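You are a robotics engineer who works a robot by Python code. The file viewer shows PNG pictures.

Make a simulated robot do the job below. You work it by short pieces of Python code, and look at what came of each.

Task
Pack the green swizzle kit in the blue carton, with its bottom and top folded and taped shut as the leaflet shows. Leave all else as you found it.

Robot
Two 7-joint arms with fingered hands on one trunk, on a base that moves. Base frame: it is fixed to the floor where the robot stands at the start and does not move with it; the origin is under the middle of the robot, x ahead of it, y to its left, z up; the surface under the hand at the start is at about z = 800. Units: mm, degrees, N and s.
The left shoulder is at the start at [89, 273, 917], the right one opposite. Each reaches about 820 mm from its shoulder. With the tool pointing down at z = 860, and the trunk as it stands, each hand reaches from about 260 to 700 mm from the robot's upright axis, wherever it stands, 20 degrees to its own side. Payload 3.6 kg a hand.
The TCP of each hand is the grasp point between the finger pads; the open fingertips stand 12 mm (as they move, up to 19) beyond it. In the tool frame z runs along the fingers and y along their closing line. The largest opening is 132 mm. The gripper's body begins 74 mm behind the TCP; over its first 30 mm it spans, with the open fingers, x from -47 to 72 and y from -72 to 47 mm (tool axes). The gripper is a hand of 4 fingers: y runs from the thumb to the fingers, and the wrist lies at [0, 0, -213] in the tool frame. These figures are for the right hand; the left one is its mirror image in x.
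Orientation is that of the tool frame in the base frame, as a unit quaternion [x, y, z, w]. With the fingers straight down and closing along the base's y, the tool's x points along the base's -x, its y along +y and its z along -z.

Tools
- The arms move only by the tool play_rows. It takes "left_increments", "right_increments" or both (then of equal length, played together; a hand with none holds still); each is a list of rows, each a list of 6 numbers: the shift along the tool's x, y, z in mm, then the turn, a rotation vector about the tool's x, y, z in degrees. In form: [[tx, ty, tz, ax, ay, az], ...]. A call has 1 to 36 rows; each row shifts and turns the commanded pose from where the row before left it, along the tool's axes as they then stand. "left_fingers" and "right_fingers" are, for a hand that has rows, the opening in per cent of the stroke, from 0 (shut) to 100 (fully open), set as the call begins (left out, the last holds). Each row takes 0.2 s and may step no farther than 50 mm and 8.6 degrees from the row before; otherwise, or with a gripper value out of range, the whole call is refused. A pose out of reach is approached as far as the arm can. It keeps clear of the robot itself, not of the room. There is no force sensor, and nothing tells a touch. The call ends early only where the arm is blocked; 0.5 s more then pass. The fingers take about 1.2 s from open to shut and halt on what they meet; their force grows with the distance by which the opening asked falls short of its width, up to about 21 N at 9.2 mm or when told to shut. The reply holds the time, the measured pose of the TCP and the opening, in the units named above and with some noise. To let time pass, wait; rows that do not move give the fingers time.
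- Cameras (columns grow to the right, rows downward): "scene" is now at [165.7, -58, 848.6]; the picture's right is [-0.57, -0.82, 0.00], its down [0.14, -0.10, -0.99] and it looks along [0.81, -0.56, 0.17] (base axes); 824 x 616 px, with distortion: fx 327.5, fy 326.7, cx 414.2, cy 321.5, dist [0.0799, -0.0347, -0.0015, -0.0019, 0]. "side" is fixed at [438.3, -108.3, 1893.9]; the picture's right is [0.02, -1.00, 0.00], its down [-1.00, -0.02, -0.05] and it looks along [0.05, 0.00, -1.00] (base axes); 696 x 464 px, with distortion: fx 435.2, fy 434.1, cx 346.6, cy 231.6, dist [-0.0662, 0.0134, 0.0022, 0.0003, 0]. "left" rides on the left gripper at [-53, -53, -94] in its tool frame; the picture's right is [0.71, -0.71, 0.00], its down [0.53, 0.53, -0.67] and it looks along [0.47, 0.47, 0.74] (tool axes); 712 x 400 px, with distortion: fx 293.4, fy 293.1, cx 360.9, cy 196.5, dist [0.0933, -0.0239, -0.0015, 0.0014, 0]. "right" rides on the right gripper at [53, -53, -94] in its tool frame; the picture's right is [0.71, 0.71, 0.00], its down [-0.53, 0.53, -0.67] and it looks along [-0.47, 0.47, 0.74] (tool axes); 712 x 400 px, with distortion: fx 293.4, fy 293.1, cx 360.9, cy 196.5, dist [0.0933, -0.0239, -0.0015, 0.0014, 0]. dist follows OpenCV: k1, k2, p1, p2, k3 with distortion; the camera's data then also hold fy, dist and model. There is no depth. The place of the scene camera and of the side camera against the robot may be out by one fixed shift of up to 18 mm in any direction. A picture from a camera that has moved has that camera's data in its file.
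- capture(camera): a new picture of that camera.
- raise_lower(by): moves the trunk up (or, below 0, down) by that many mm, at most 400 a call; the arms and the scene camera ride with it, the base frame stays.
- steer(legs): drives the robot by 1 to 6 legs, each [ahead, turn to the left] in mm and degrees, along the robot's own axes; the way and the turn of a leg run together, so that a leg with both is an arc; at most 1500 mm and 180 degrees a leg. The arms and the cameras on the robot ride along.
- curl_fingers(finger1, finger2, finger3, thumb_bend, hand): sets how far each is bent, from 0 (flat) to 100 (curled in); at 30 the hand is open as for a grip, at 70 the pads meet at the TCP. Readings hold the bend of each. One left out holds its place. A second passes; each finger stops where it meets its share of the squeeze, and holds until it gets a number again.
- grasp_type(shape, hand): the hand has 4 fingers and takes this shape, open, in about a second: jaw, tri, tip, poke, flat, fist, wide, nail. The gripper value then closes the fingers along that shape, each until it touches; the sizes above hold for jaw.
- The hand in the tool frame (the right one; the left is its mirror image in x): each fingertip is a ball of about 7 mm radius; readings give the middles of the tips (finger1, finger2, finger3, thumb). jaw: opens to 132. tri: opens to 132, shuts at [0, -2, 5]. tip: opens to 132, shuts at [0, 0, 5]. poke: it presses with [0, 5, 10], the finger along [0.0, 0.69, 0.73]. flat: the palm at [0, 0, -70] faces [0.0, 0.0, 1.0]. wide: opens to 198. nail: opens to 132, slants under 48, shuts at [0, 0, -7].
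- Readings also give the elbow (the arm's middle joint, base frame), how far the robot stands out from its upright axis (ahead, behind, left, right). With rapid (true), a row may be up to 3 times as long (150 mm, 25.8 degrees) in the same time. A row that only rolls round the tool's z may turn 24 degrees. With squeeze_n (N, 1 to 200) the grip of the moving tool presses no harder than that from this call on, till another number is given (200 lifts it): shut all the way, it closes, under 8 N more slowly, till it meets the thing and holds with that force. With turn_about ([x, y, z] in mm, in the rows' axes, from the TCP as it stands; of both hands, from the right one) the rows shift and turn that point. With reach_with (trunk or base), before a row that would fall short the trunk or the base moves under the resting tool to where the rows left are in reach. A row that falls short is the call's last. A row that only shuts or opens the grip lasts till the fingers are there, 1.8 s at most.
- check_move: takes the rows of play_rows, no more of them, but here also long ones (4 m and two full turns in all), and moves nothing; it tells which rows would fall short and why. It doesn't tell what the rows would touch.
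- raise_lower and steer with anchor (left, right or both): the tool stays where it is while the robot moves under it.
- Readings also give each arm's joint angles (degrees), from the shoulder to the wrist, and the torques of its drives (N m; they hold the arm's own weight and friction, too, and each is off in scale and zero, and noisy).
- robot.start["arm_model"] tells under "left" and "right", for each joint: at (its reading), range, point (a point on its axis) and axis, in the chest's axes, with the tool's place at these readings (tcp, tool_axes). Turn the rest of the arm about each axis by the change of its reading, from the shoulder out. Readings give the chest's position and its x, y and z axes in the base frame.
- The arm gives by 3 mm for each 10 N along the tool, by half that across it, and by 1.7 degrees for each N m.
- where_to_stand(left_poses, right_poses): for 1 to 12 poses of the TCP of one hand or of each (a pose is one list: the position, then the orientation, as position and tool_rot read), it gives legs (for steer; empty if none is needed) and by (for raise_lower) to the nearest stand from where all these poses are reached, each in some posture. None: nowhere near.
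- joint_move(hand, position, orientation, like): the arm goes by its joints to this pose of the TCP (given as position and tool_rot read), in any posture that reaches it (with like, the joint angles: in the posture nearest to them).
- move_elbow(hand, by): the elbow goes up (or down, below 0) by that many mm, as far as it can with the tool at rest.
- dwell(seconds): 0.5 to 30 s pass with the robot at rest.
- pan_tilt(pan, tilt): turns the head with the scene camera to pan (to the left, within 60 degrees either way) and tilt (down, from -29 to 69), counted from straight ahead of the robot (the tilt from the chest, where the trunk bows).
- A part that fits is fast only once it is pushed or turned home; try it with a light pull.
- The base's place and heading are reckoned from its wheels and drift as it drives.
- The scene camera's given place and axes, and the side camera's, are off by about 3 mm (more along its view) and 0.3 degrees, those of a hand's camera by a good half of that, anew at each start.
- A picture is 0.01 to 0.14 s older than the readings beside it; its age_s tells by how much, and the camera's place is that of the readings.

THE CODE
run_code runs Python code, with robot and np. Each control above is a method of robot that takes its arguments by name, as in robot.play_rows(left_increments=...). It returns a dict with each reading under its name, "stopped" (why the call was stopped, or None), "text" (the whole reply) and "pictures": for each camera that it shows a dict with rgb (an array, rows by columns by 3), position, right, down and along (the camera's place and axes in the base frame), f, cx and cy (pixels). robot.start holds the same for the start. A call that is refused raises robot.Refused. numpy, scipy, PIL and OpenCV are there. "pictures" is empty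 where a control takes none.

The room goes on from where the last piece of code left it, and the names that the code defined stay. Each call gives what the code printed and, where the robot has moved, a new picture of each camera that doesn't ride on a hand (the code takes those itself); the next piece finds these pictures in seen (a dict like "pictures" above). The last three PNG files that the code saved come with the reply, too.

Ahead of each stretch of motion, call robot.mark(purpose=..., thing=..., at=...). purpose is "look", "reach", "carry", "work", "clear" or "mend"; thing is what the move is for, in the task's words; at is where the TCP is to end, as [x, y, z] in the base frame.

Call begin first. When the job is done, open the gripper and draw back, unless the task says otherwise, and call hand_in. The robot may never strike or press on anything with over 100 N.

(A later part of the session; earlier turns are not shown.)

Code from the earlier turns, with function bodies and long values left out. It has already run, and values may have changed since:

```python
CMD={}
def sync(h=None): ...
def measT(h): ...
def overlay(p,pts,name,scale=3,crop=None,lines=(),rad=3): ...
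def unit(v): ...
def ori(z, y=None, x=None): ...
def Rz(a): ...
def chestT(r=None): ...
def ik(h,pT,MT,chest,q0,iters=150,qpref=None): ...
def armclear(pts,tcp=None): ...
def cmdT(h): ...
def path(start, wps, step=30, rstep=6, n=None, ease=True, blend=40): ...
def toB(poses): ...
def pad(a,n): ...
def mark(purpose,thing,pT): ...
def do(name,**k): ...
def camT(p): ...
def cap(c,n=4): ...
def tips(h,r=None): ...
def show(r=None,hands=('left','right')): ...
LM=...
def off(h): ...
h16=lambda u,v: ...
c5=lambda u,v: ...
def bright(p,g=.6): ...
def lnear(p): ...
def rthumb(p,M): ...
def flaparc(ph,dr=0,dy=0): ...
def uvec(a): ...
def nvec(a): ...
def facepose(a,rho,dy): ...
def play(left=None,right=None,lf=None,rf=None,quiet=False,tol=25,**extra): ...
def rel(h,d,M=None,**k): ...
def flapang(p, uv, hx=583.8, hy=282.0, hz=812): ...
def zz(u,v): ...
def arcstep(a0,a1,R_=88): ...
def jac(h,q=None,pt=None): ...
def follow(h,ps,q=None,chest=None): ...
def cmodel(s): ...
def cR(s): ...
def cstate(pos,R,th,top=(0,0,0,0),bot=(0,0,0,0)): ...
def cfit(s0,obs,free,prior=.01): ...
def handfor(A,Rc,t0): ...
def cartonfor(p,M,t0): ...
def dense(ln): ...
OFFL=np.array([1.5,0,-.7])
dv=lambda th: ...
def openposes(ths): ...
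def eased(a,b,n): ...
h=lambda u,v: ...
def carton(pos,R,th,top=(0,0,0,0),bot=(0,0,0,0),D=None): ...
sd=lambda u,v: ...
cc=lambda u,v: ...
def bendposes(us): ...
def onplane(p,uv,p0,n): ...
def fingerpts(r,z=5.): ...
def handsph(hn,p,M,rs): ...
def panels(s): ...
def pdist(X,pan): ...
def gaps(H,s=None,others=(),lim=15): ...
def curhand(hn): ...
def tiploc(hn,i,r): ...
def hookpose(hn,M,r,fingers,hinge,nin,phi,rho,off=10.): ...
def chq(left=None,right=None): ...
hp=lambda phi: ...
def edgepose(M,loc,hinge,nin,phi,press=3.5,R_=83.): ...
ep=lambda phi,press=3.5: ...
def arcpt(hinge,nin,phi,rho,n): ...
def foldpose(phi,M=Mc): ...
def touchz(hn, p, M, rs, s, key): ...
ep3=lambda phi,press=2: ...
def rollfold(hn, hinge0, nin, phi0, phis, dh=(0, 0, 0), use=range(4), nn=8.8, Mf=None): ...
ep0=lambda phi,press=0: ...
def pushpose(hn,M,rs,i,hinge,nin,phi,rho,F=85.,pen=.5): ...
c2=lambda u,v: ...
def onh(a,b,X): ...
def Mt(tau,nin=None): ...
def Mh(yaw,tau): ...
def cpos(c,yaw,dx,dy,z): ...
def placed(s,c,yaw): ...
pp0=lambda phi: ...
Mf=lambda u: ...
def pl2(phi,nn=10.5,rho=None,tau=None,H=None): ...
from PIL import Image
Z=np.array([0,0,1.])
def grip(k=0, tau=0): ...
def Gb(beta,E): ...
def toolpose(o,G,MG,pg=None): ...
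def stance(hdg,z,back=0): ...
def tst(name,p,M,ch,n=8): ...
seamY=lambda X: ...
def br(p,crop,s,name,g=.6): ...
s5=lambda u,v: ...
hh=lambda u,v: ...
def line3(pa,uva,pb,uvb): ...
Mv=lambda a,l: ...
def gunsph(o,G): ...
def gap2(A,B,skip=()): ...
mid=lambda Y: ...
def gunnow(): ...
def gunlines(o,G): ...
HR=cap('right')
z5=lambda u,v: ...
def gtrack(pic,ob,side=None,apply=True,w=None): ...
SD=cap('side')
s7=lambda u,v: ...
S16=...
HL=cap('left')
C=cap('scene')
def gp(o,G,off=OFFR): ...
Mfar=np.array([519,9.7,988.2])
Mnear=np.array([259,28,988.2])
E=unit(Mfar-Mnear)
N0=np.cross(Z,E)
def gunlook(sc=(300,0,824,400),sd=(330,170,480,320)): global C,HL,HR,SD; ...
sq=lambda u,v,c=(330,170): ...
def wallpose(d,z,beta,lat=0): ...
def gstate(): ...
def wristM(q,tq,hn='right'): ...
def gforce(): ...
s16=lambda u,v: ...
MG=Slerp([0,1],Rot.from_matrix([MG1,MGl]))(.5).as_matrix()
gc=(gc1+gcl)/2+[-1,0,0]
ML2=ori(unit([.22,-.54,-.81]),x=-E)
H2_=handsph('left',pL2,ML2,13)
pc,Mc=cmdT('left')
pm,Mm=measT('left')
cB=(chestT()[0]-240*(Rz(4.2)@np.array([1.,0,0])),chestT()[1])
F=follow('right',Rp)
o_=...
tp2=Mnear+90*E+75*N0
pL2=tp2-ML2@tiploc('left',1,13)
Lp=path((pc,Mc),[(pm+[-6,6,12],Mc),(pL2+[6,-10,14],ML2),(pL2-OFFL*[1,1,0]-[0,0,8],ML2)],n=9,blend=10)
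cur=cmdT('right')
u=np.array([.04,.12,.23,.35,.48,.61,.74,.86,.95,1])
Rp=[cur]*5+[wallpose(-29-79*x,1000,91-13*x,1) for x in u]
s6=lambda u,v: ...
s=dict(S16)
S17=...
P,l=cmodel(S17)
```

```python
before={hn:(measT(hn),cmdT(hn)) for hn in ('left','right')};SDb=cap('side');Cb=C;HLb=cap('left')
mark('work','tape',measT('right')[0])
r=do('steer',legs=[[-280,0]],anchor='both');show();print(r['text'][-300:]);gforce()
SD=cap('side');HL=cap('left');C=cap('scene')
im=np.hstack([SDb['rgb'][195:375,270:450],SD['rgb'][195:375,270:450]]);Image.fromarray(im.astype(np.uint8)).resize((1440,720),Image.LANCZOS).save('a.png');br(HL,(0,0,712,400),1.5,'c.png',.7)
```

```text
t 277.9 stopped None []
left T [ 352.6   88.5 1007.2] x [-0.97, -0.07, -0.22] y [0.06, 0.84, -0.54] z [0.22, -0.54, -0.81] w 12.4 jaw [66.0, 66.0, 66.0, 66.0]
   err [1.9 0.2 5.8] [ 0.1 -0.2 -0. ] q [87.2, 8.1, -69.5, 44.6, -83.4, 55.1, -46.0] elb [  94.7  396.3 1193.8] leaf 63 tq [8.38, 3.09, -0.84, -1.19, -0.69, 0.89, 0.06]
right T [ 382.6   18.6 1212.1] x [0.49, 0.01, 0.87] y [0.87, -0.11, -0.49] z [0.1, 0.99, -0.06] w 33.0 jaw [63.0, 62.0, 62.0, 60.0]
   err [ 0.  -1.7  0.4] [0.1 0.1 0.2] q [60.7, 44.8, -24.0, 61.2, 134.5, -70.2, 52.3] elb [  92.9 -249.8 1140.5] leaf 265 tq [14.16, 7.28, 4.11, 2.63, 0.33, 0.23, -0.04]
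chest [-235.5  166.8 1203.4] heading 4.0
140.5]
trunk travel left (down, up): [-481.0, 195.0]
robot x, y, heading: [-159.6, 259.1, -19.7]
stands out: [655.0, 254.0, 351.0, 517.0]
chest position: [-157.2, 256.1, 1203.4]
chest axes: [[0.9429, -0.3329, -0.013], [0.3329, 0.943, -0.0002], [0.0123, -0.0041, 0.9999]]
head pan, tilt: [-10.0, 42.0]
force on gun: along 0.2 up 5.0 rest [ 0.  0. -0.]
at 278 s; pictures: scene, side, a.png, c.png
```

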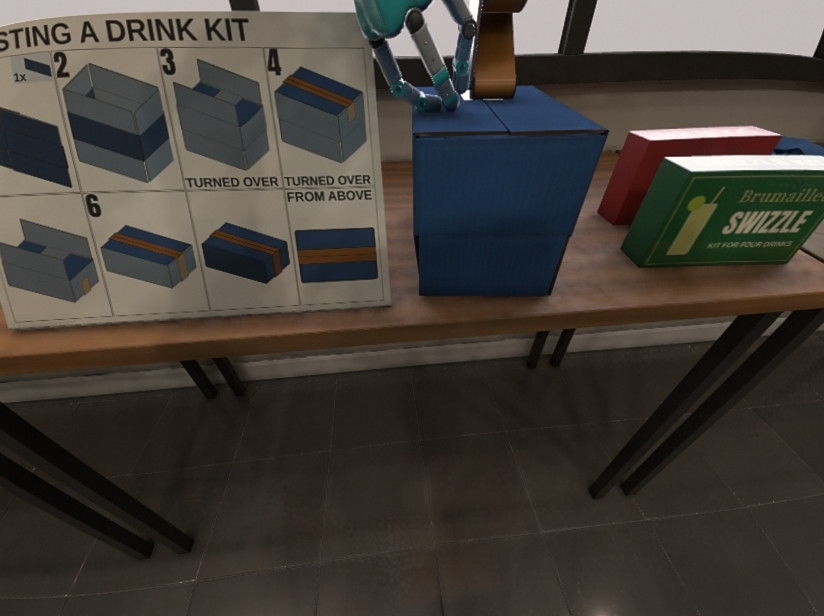

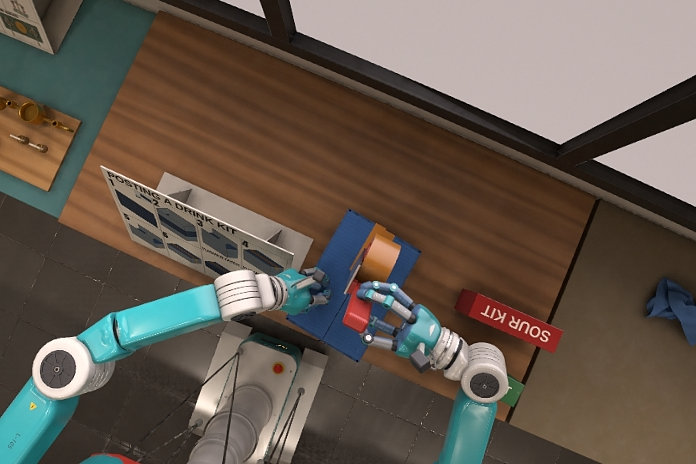

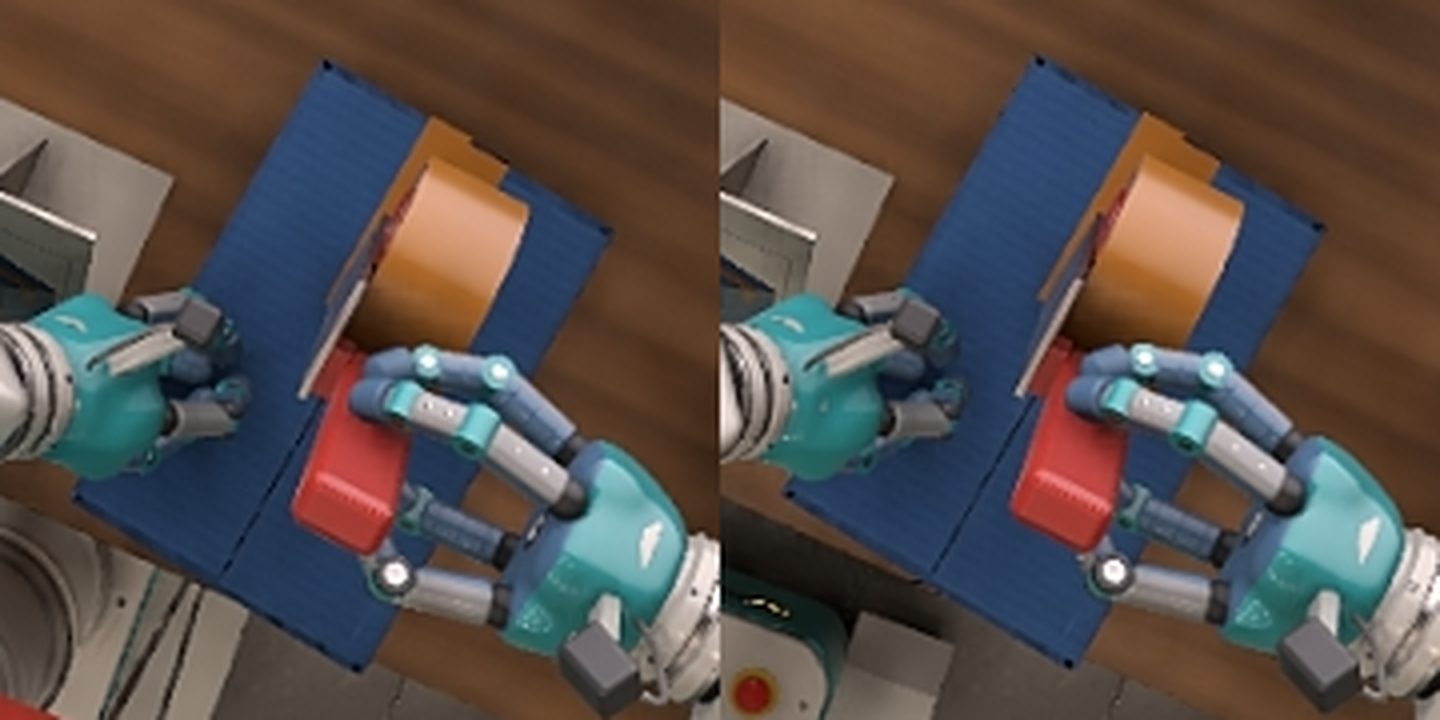

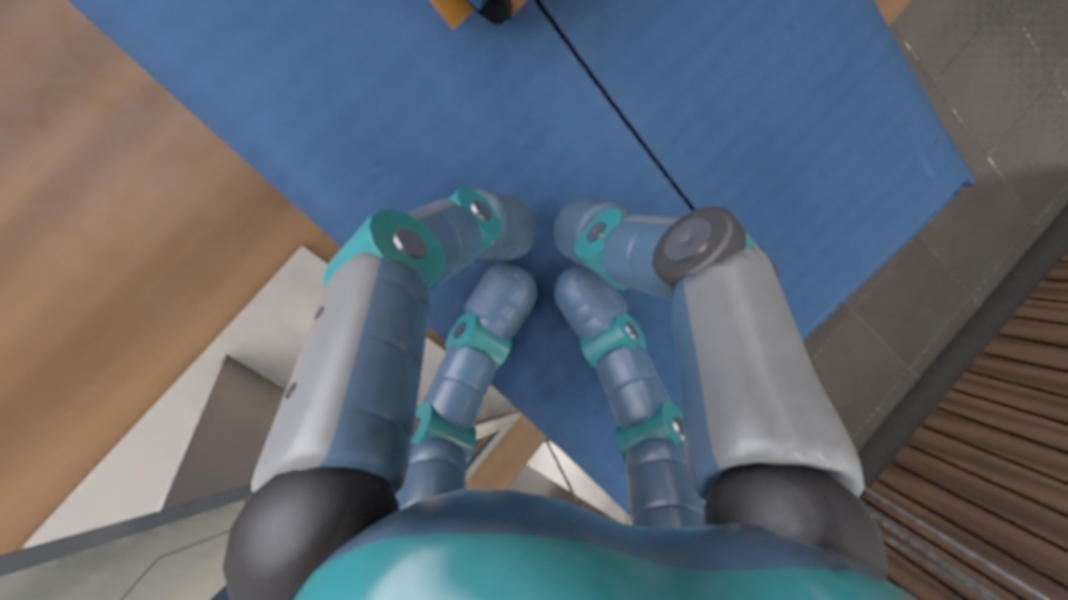

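```python
s4=lambda u,v:(270+(u-720)/4-.375,195+v/4-.375)
br(C,(380,0,824,320),3,'a.png',.75)
pts=[LM[k] for k in ('leafTR','grNLb','grNLt','grFLt','redNLb','redFLb')]
S18=cfit(dict(S17),[(SD,'Ct',s4(1040,61)),(SD,'Bt',s4(1320,227)),(SD,'At',s4(1069,664)),(SD,'Dt',s4(788,494)),(HL,'At',np.array([966,185])/1.5)],['x','y','rz','th'])
P,l=cmodel(S18);print((P['Bt']+P['Ct'])/2,(P['At']+P['Dt'])/2)
print([onplane(HL,np.array(uv)/1.5,[0,0,990],Z).round(1) for uv in ((539,2),(692,207))],gunnow()[0],tips('left'))
overlay(C,pts,'c.png',3,(380,0,824,320),lines=l+gunlines(*gunnow()));overlay(HL,tips('left'),'b.png',1.5,lines=l+gunlines(*gunnow()))
```

```text
{'x': 248.4, 'y': -38.0, 'rz': -0.4, 'th': 90.3}
res [('Ct', [-0.1, -0.4]), ('Bt', [1.1, -1.3]), ('At', [0.6, -0.8]), ('Dt', [-0.7, 0.0]), ('At', [0.5, 0.4])]
axes [[0.994, -0.11, 0.001], [0.11, 0.994, -0.014], [0.0, 0.014, 1.0]]
[516.2  17.8 987.4] [257.3  46.4 987.1]
[array([400.3,  32.2, 990. ]), array([325.6,  39.5, 990. ])] [ 412.3   16.3 1000.7] [[ 368.    86.1 1005.4]
 [ 355.3   97.1  996.1]
 [ 339.4   85.  1000.5]
 [ 352.9   74.6 1010.8]]
at 278 s; pictures: a.png, c.png, b.png
```

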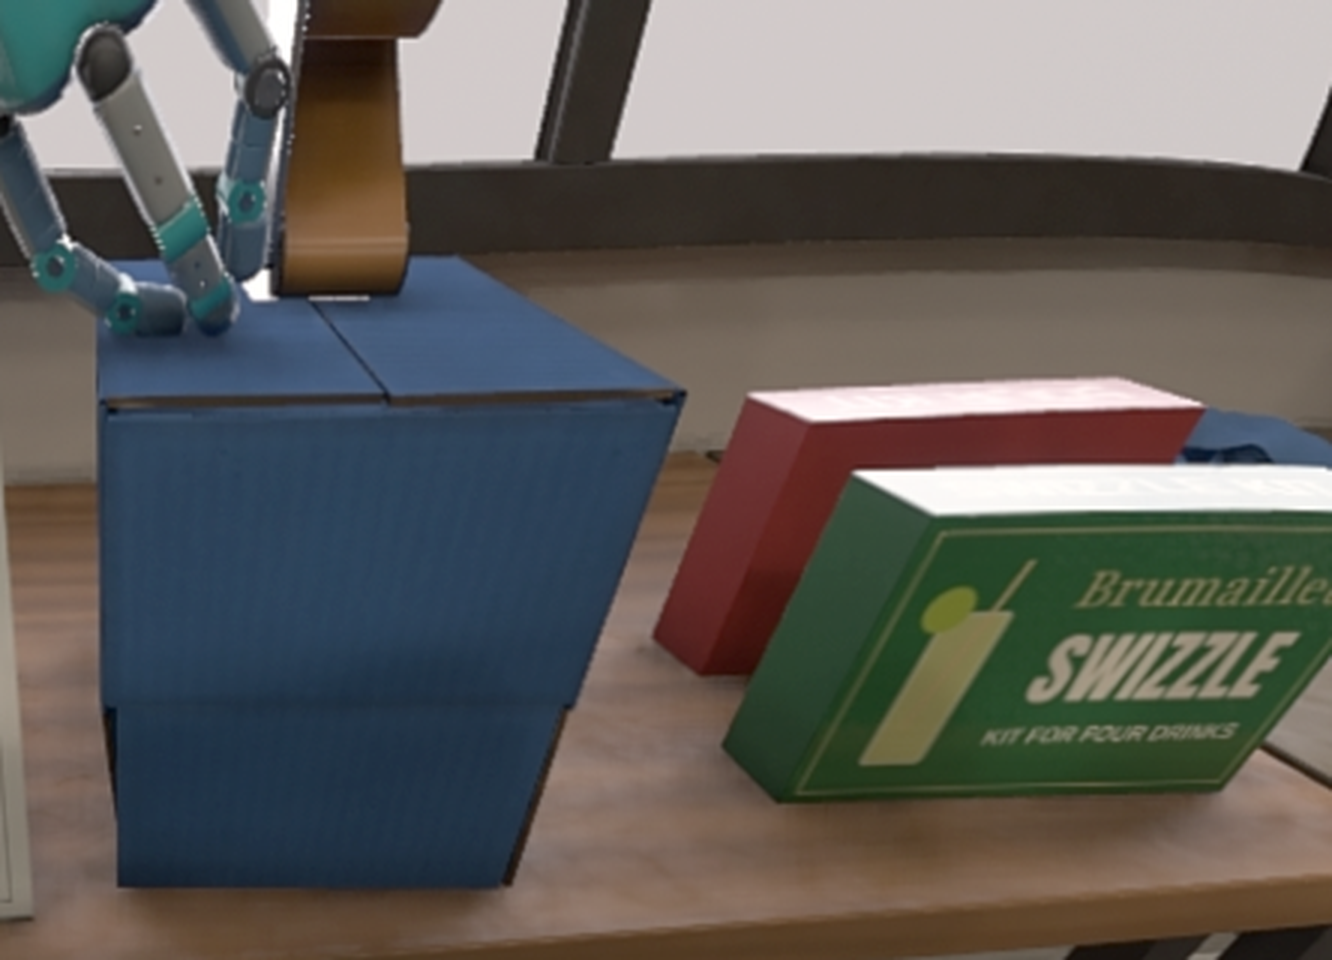

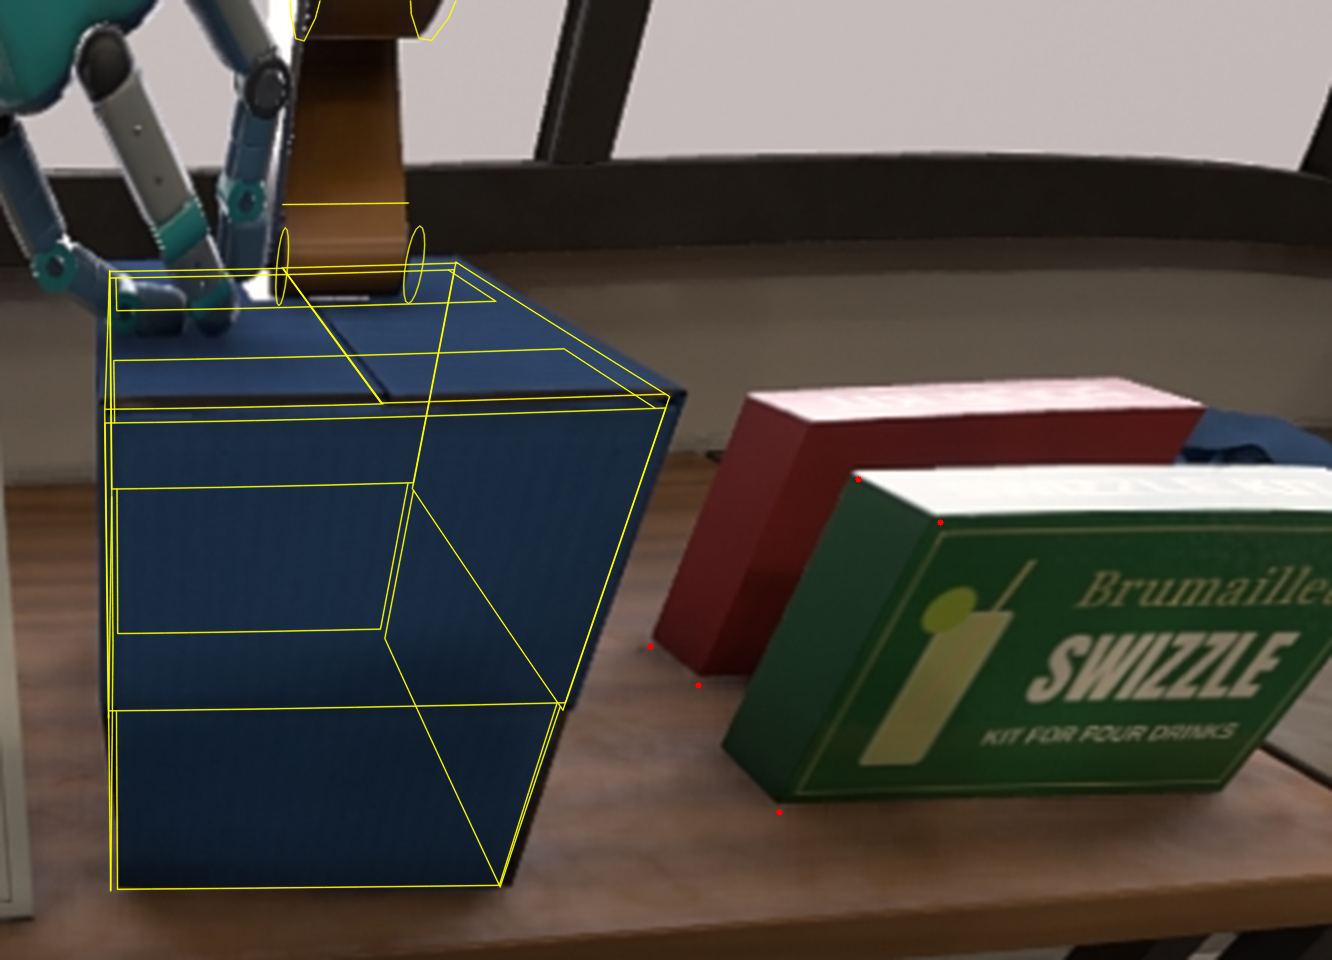

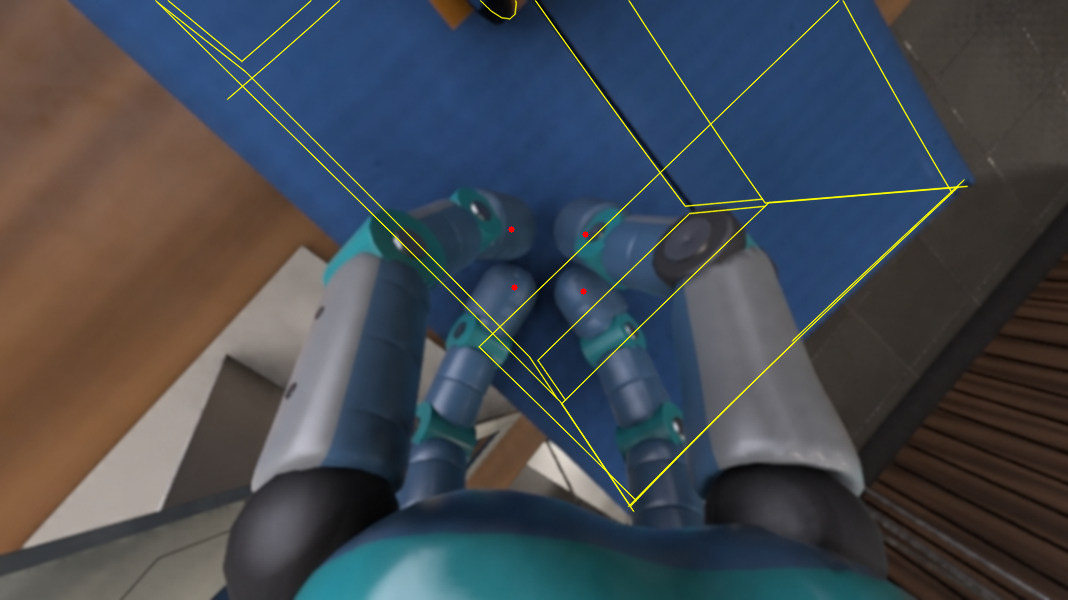

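```python
Mfar=np.array([516.2,18.5,988.2]);Mnear=np.array([256.5,46.3,988.2]);E=unit(Mfar-Mnear);N0=np.cross(Z,E);N2=-N0
gstate()
ML2=ori(unit([.27,-.57,-.78]),x=-E)
tp2=Mnear+62*E+76*N0;tp2[2]=998;pL2=tp2-ML2@tiploc('left',1,13)
H2_=handsph('left',pL2,ML2,13);print(pL2,pL2-213*ML2[:,2],gaps(H2_,S18,lim=6))
for d in (-140,-170,-200,-230,-260):
    print(d,[gap2(gunsph(Mfar+d*E+14*Z,Gb(b,E)),H2_) for b in (70,55,45)])
sync('right');pm,Mm=measT('left');CMD['left']=toB([(before['left'][1])])[0];pc,Mc=cmdT('left');print(pm,pc)
print(cmdT('right')[0],before['right'][1][0])
Lp=path((pc,Mc),[(pc+[0,0,24],Mc),(pL2+[0,0,14],ML2),(pL2-OFFL*[1,1,0]-[0,0,10],ML2)],n=8,blend=5)
print(chq(left=Lp),[p.round().tolist() for p,M in Lp]);F=follow('left',Lp);print(F[-1][0].round(),F[-1][3])
```

```text
roller far -103.1 near 158.1 lat -13.3 z 1000.7 beta 78.1 tq [14.16, 7.28, 4.11, 2.63, 0.33, 0.23, -0.04]
[ 323.8  107.5 1009.3] [ 266.4  228.5 1174.9] {'W2': (3.4, 'f2.1'), 't2': (1.9, 'f2.0'), 't3': (4.9, 'f2.0')}
-140 [(33.6, 'plate', 'cam'), (24.7, 'hub', 'cam'), (20.9, 'plate', 'f4.4')]
-170 [(24.7, 'hub', 'cam'), (15.9, 'plate', 'f4.4'), (12.6, 'plate', 'f4.4')]
-200 [(12.5, 'plate', 'f4.2'), (11.7, 'plate', 'f4.2'), (12.4, 'plate', 'f4.2')]
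-230 [(16.9, 'blade', 'f4.2'), (18.4, 'blade', 'f4.2'), (20.4, 'blade', 'f4.2')]
-260 [(17.8, 'plate', 'f4.4'), (31.7, 'plate', 'f4.4'), (37.4, 'blade', 'f3.3')]
[ 352.6   88.5 1007.2] [ 350.7   88.3 1001.4]
[ 382.6   18.6 1212.1] [ 382.5   20.3 1211.7]
every row is in reach [[351.0, 88.0, 1006.0], [351.0, 88.0, 1017.0], [347.0, 91.0, 1025.0], [337.0, 98.0, 1024.0], [327.0, 105.0, 1023.0], [323.0, 107.0, 1015.0], [323.0, 107.0, 1004.0], [322.0, 107.0, 999.0]]
[ 83.  19. -74.  67. -91.  48. -33.] 78.68658428947275
at 278 s; pictures: scene, side
```

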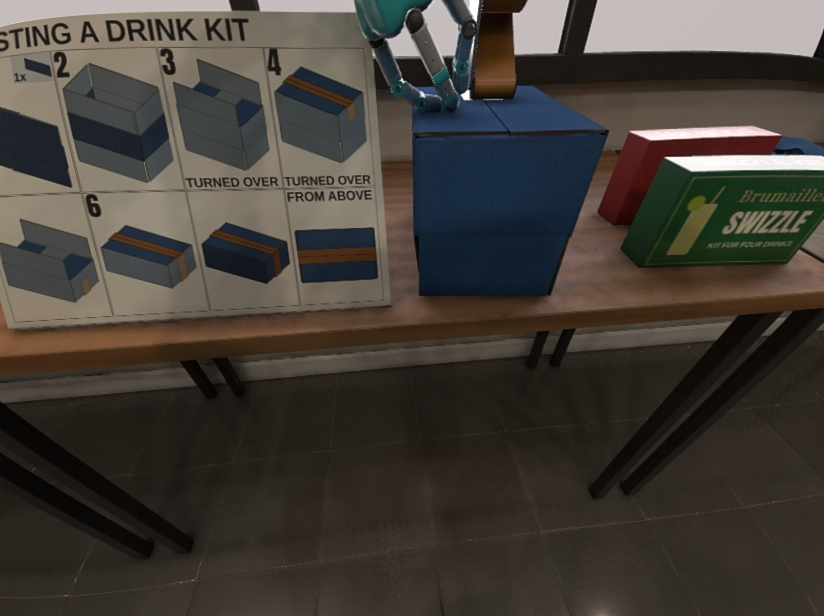

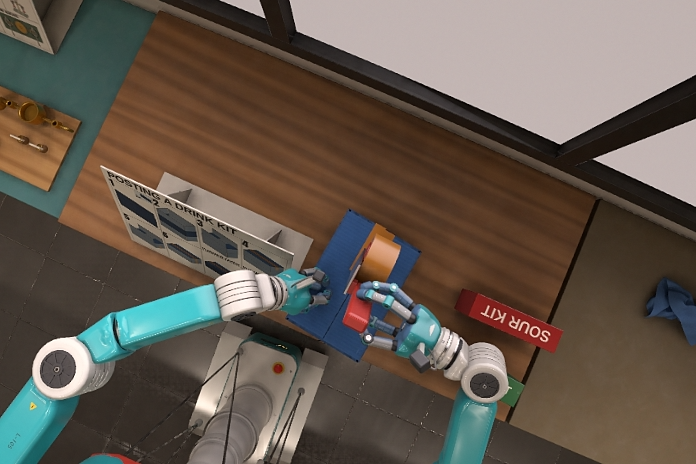

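```python
CMD['right']=toB([before['right'][1]])[0]
mark('work','blue carton',Lp[-1][0])
play(left=Lp);gstate();gforce()
HL=cap('left');C=cap('scene');SD=cap('side')
overlay(C,tips('left'),'c.png',3,(380,0,824,320),lines=l+gunlines(*gunnow()));overlay(HL,tips('left'),'b.png',1.5,lines=l+gunlines(*gunnow()));print(tips('left'))
```

```text
t 280.0 stopped None []
left T [ 325.7  108.  1005.1] x [-0.96, -0.08, -0.27] y [0.09, 0.82, -0.57] z [0.27, -0.57, -0.78] w 12.4 jaw [66.0, 68.0, 66.0, 66.0]
   err [3.4 0.6 5.8] [ 0.1 -0.2  0. ] q [84.0, 19.3, -73.2, 67.3, -91.1, 48.1, -32.4] elb [  93.4  459.  1188.4] leaf 79 tq [13.84, 2.75, 4.33, 0.58, 0.22, 0.02, 0.01]
chest [-234.8  167.1 1203.8] heading 4.0
roller far -101.0 near 160.2 lat -13.8 z 1001.3 beta 78.1 tq [13.72, 6.73, 3.59, 2.73, 0.12, 0.2, -0.07]
force on gun: along -0.1 up 6.0 rest [ 0.  0. -0.]
[[ 341.1  105.7 1004.3]
 [ 327.7  114.3  996. ]
 [ 312.9  104.2  997.7]
 [ 325.8   94.2 1009.2]]
at 280 s; pictures: scene, side, c.png, b.png
```

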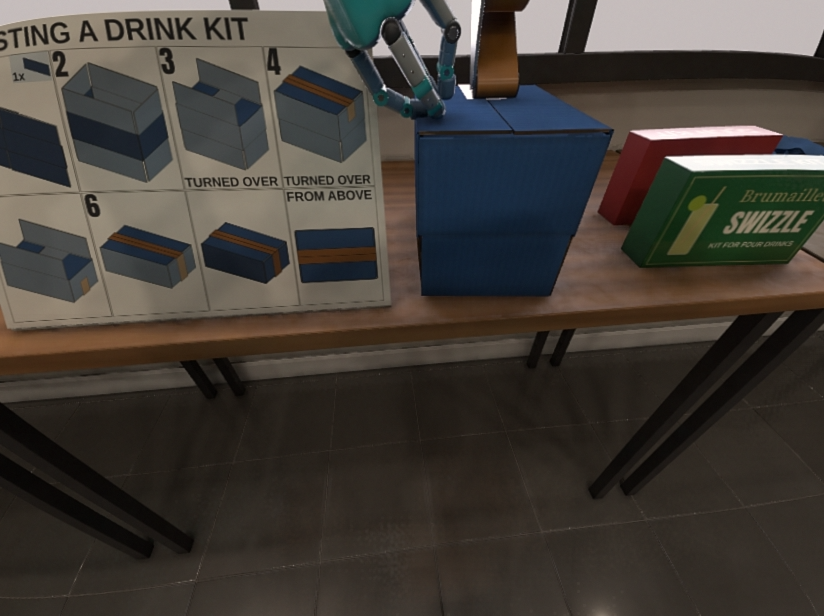

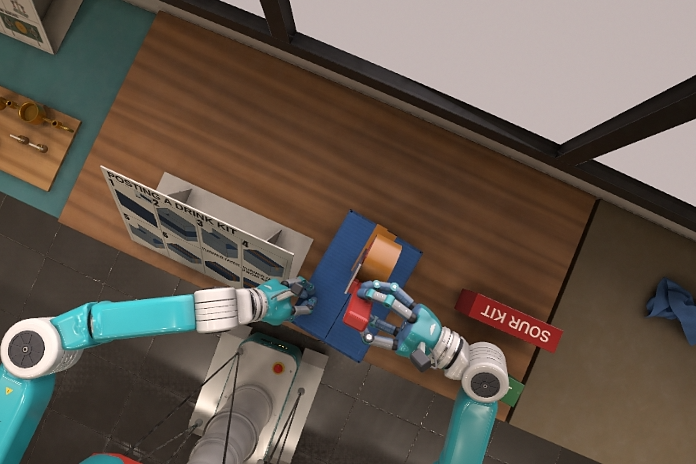

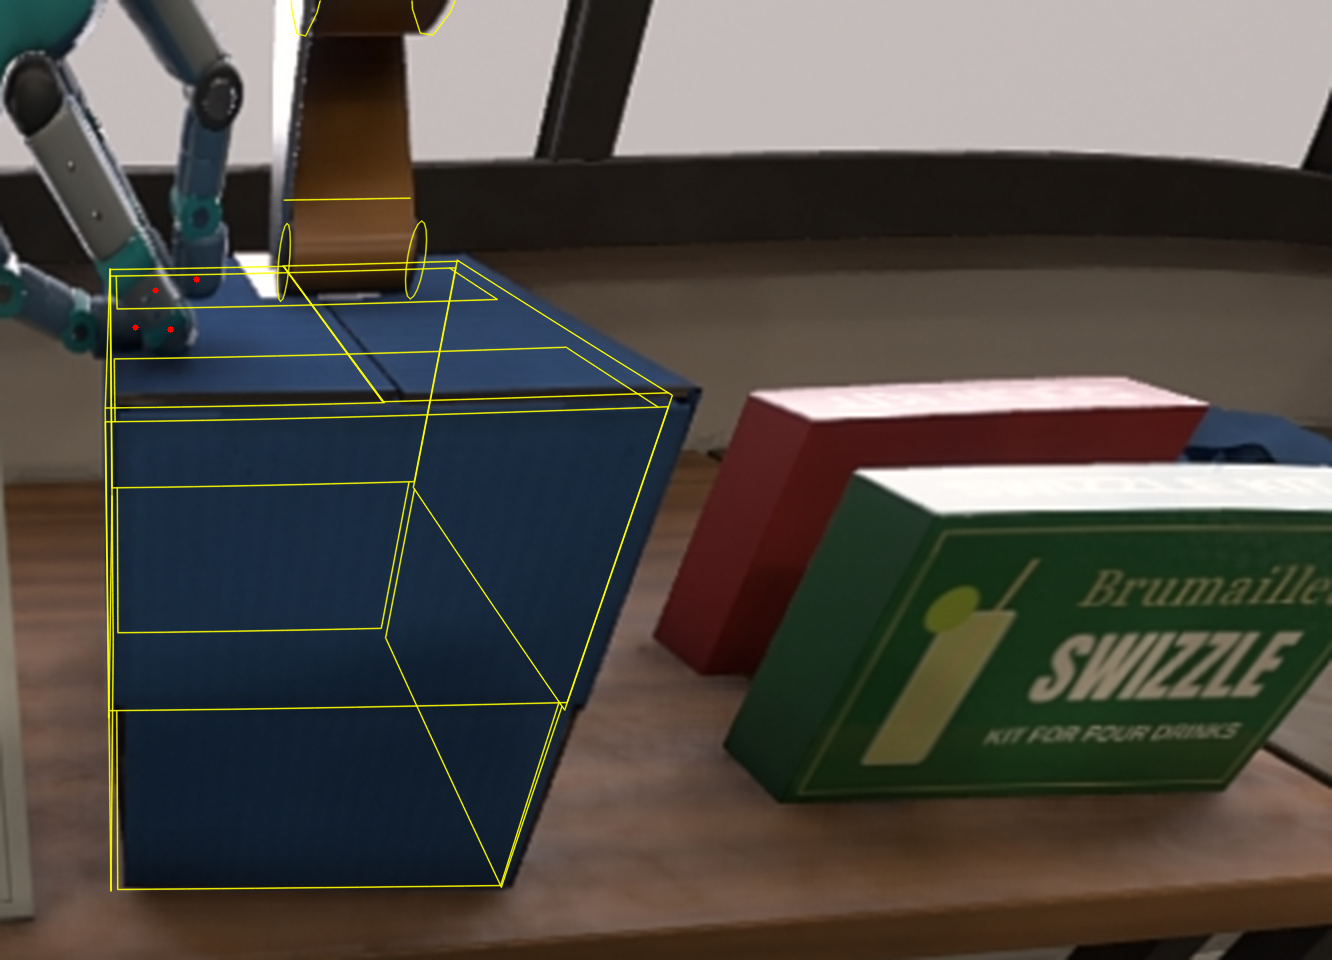

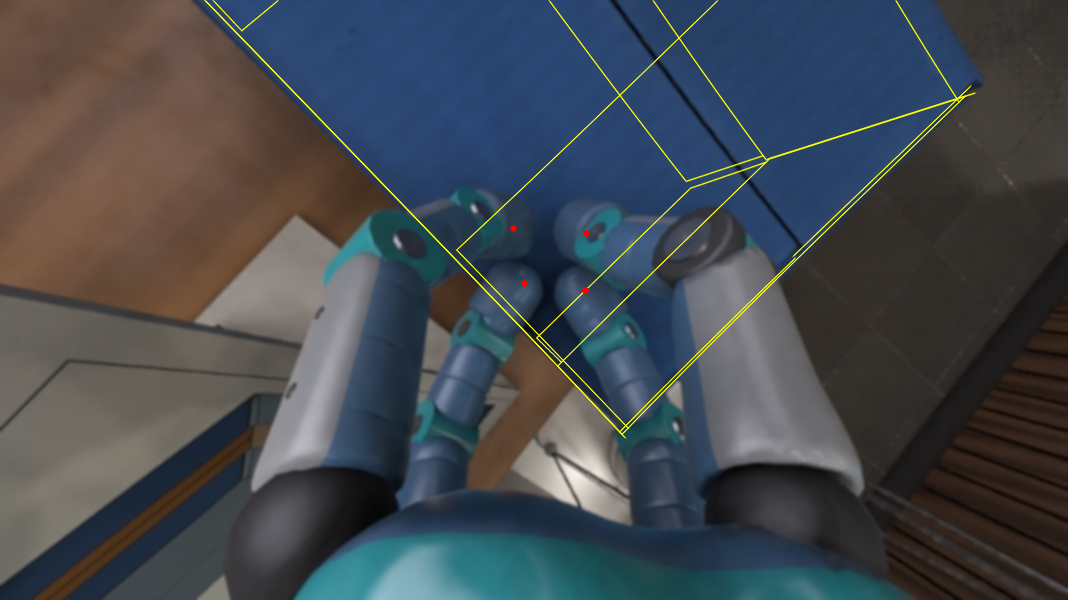

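```python
sp=np.array([onplane(HL,np.array(uv)/1.5,[0,0,990],Z) for uv in ((613,2),(800,250))]);print(sp)
Mfar=np.array([516.2,15.5,988.2]);Mnear=np.array([256.5,42.5,988.2]);print(onh(Mnear,Mfar,sp[0,0]),onh(Mnear,Mfar,sp[1,0]));E=unit(Mfar-Mnear);N0=np.cross(Z,E);N2=-N0
p,M=measT('left');CMD['left']=toB([(p-OFFL,M)])[0];sync('right');OFFG=np.array([0,0,0.]);gstate()
o,G=gunnow();d0=(o-Mfar)@E;l0=(o-Mfar)@N0
u=np.array([0,.02,.07,.14,.22,.31,.40,.49,.58,.67,.76,.85,.92,.97,1])
Rp=[wallpose(d0+(-243-d0)*x,998.5-3.5*x,78-30*x,l0*max(0,1-x/.22)) for x in u]
print(chq(right=Rp),[p.round().tolist() for p,M in Rp[::3]])
mark('work','tape',Rp[-1][0])
play(left=rel('left',[0,0,-10],n=1),right=Rp);gstate();gforce()
HL=cap('left');C=cap('scene');SD=cap('side');HR=cap('right')
overlay(C,tips('left'),'c.png',3,(380,0,824,320),lines=gunlines(*gunnow()));overlay(HL,tips('left'),'a.png',1.5,lines=gunlines(*gunnow()));br(HR,(290,150,490,350),5,'b.png',.6)
```

```text
[[360.   34.5 990. ]
 [261.8  44.7 990. ]]
[360.   31.7 988.2] [261.8  41.9 988.2]
roller far -101.4 near 159.7 lat -10.5 z 1001.3 beta 78.1 tq [13.72, 6.73, 3.59, 2.73, 0.12, 0.2, -0.07]
every row is in reach [[384.0, 19.0, 1210.0], [350.0, 30.0, 1207.0], [286.0, 40.0, 1198.0], [221.0, 47.0, 1184.0], [162.0, 53.0, 1169.0]]
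t 283.5 stopped None []
left T [ 324.7  105.3 1005.5] x [-0.96, -0.08, -0.28] y [0.1, 0.82, -0.57] z [0.28, -0.57, -0.77] w 12.4 jaw [66.0, 68.0, 64.0, 66.0]
   err [ 0.5 -2.7  9.7] [-0.4 -0.5 -0.2] q [83.8, 19.1, -73.2, 67.2, -91.3, 47.5, -32.6] elb [  97.7  462.2 1187.4] leaf 81 tq [5.78, 2.81, -3.1, -1.13, -0.32, 1.91, 0.03]
right T [ 140.4   55.6 1163.2] x [-0.03, 0.04, 1.0] y [0.99, -0.16, 0.04] z [0.16, 0.99, -0.03] w 32.7 jaw [63.0, 62.0, 62.0, 60.0]
   err [-3.1  0.8  0.2] [ 0.2 -1.1 -0.1] q [19.7, 58.7, -12.5, 131.8, 117.7, -35.2, 47.7] elb [ -65.7 -363.6 1059.6] leaf 335 tq [6.09, 7.48, 3.51, 1.25, 0.73, 0.02, 0.59]
chest [-236.3  167.6 1204.9] heading 4.0
roller far -243.1 near 18.0 lat 1.1 z 997.6 beta 47.0 tq [6.09, 7.48, 3.51, 1.25, 0.73, 0.02, 0.59]
force on gun: along 1.5 up 5.2 rest [ 0.1  0.1 -0.1]
at 284 s; pictures: scene, side, c.png, a.png, b.png
```

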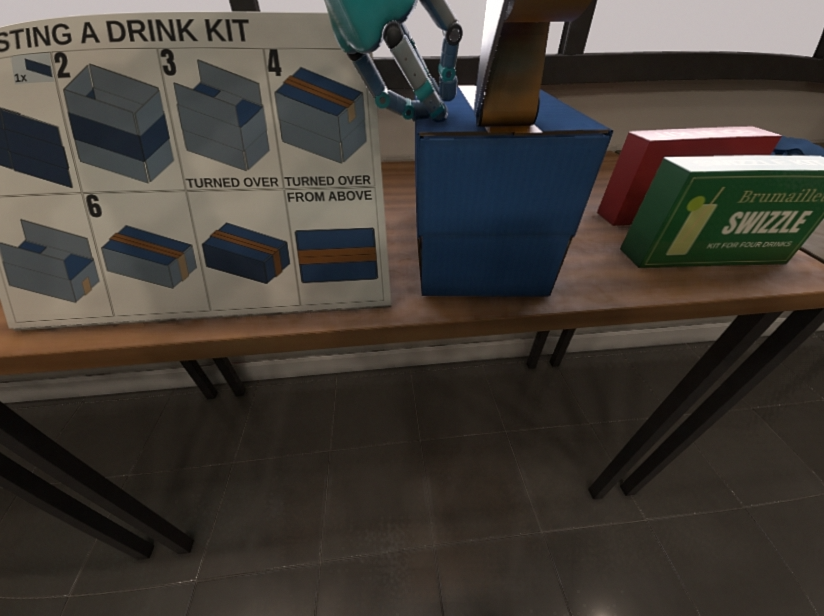

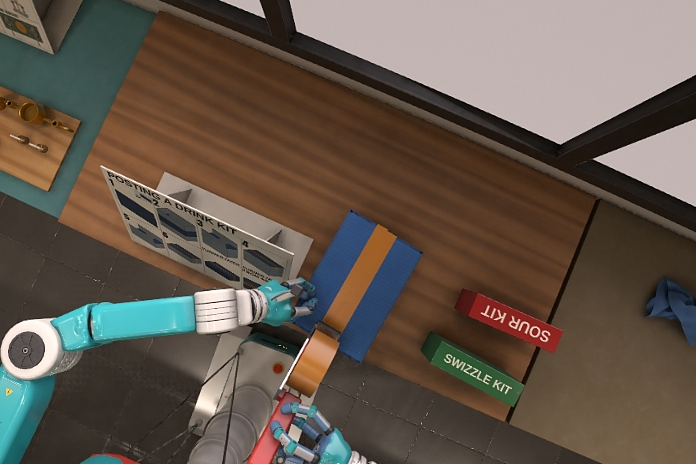

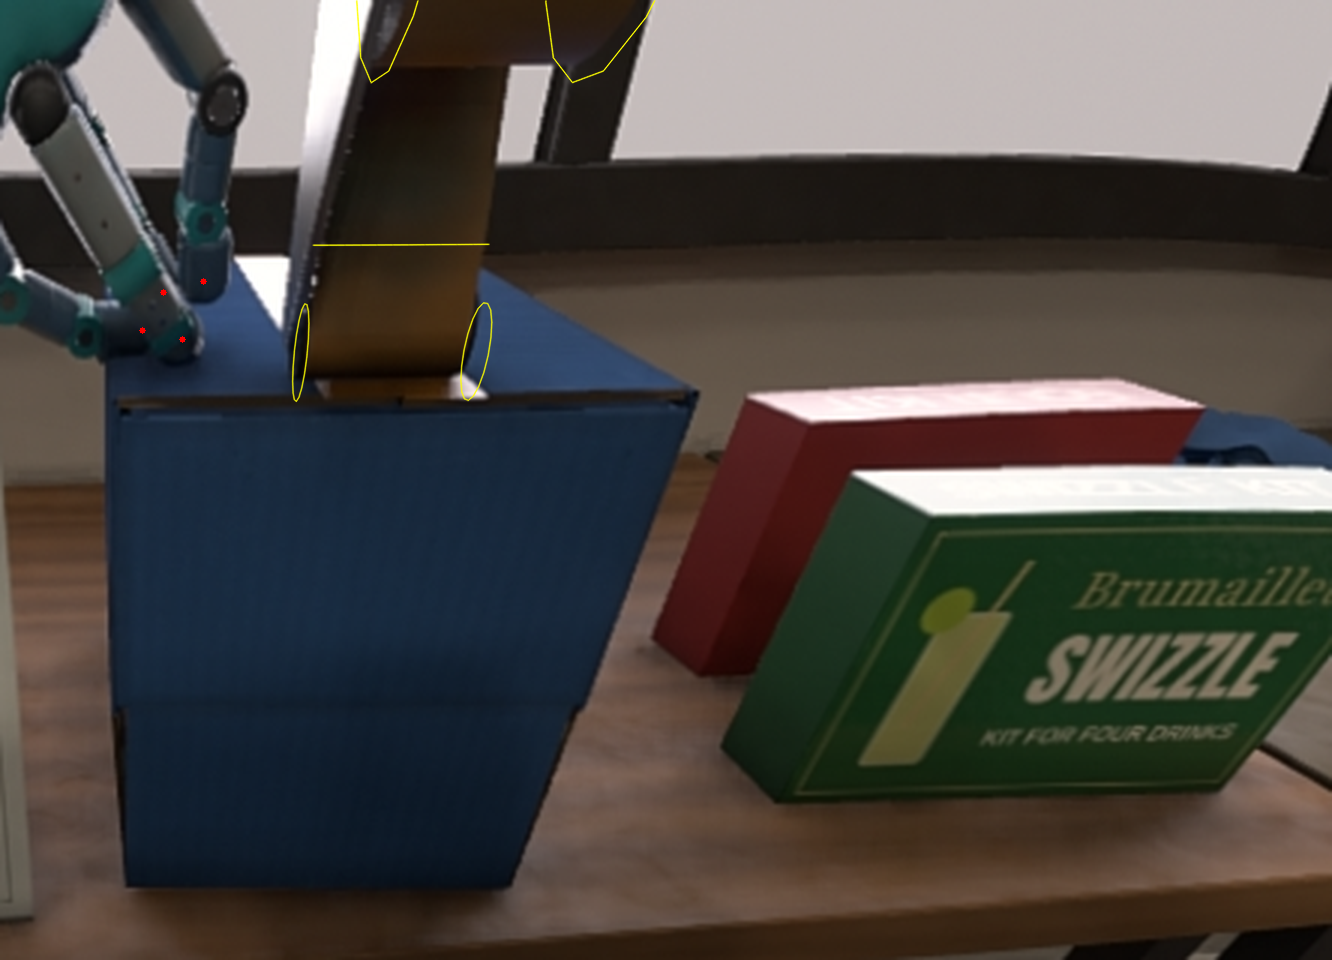

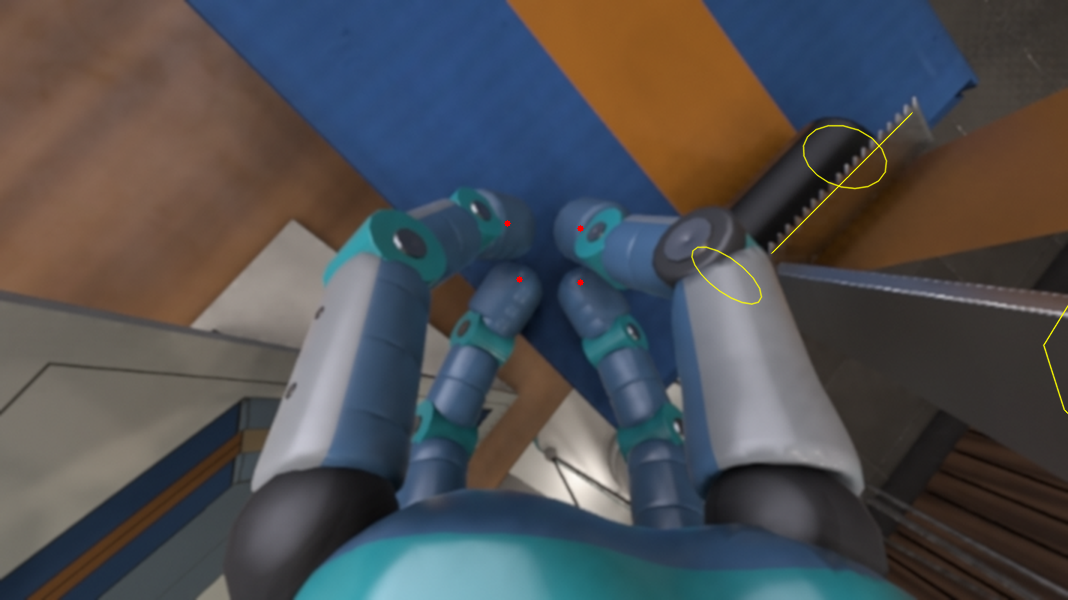

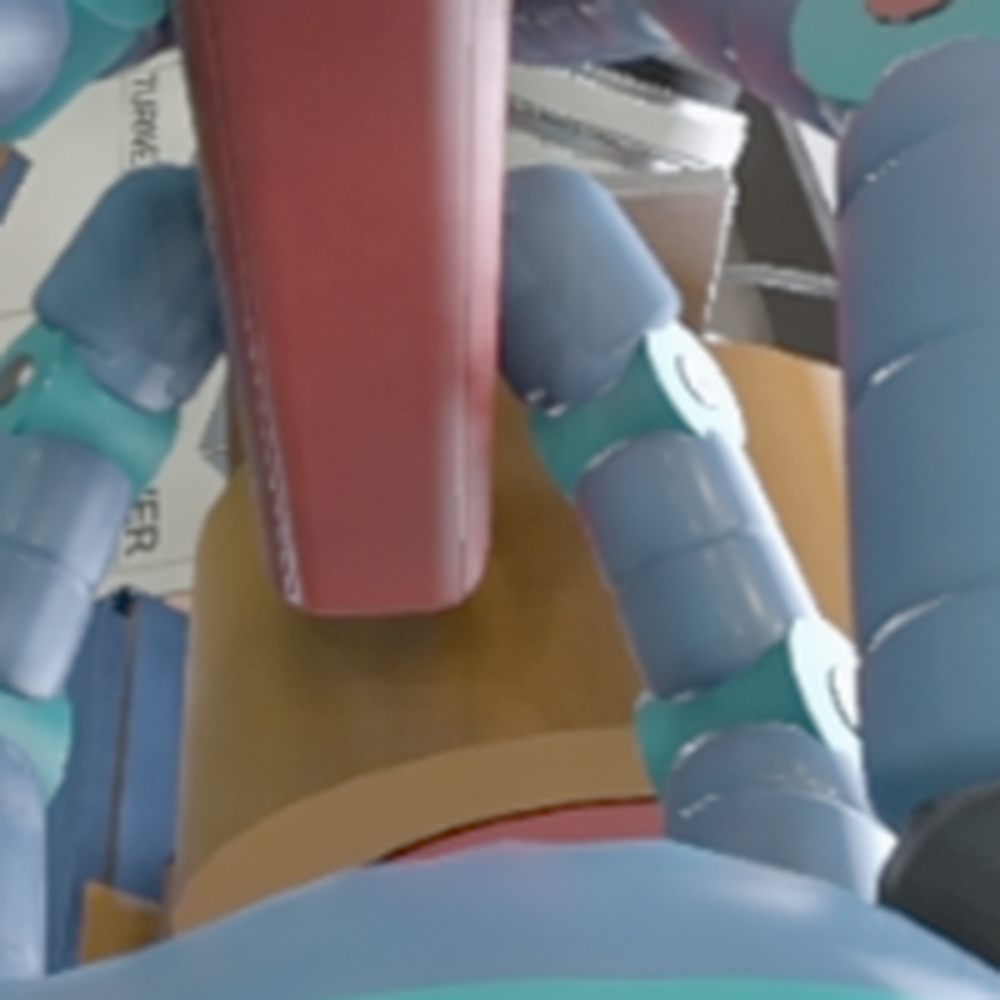

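```python
L_=np.linalg.norm(Mfar-Mnear);print(L_)
Rp=[wallpose(d,z,b,-1) for d,z,b in ((-249,995,47),(-256,995,46),(-262,994,45),(-265.5,990,44),(-267,984,43),(-267.5,976,43),(-267.5,966,43),(-267.5,960,43))]
print(chq(right=Rp))
mark('work','tape',Rp[-1][0])
play(right=Rp,quiet=True);gstate();F=gforce()
C=cap('scene');HL=cap('left');overlay(C,tips('left'),'c.png',3,(380,0,824,320),lines=gunlines(*gunnow()));overlay(HL,tips('left'),'a.png',1.5,lines=gunlines(*gunnow()))
```

```text
261.0997702028863
every row is in reach
roller far -258.0 near 3.1 lat 1.8 z 982.8 beta 37.6 tq [-1.76, 8.1, -0.97, -2.35, 0.81, -1.49, 2.37]
force on gun: along -1.7 up 18.1 rest [ 0.  0. -0.]
at 286 s; pictures: scene, side, c.png, a.png
```

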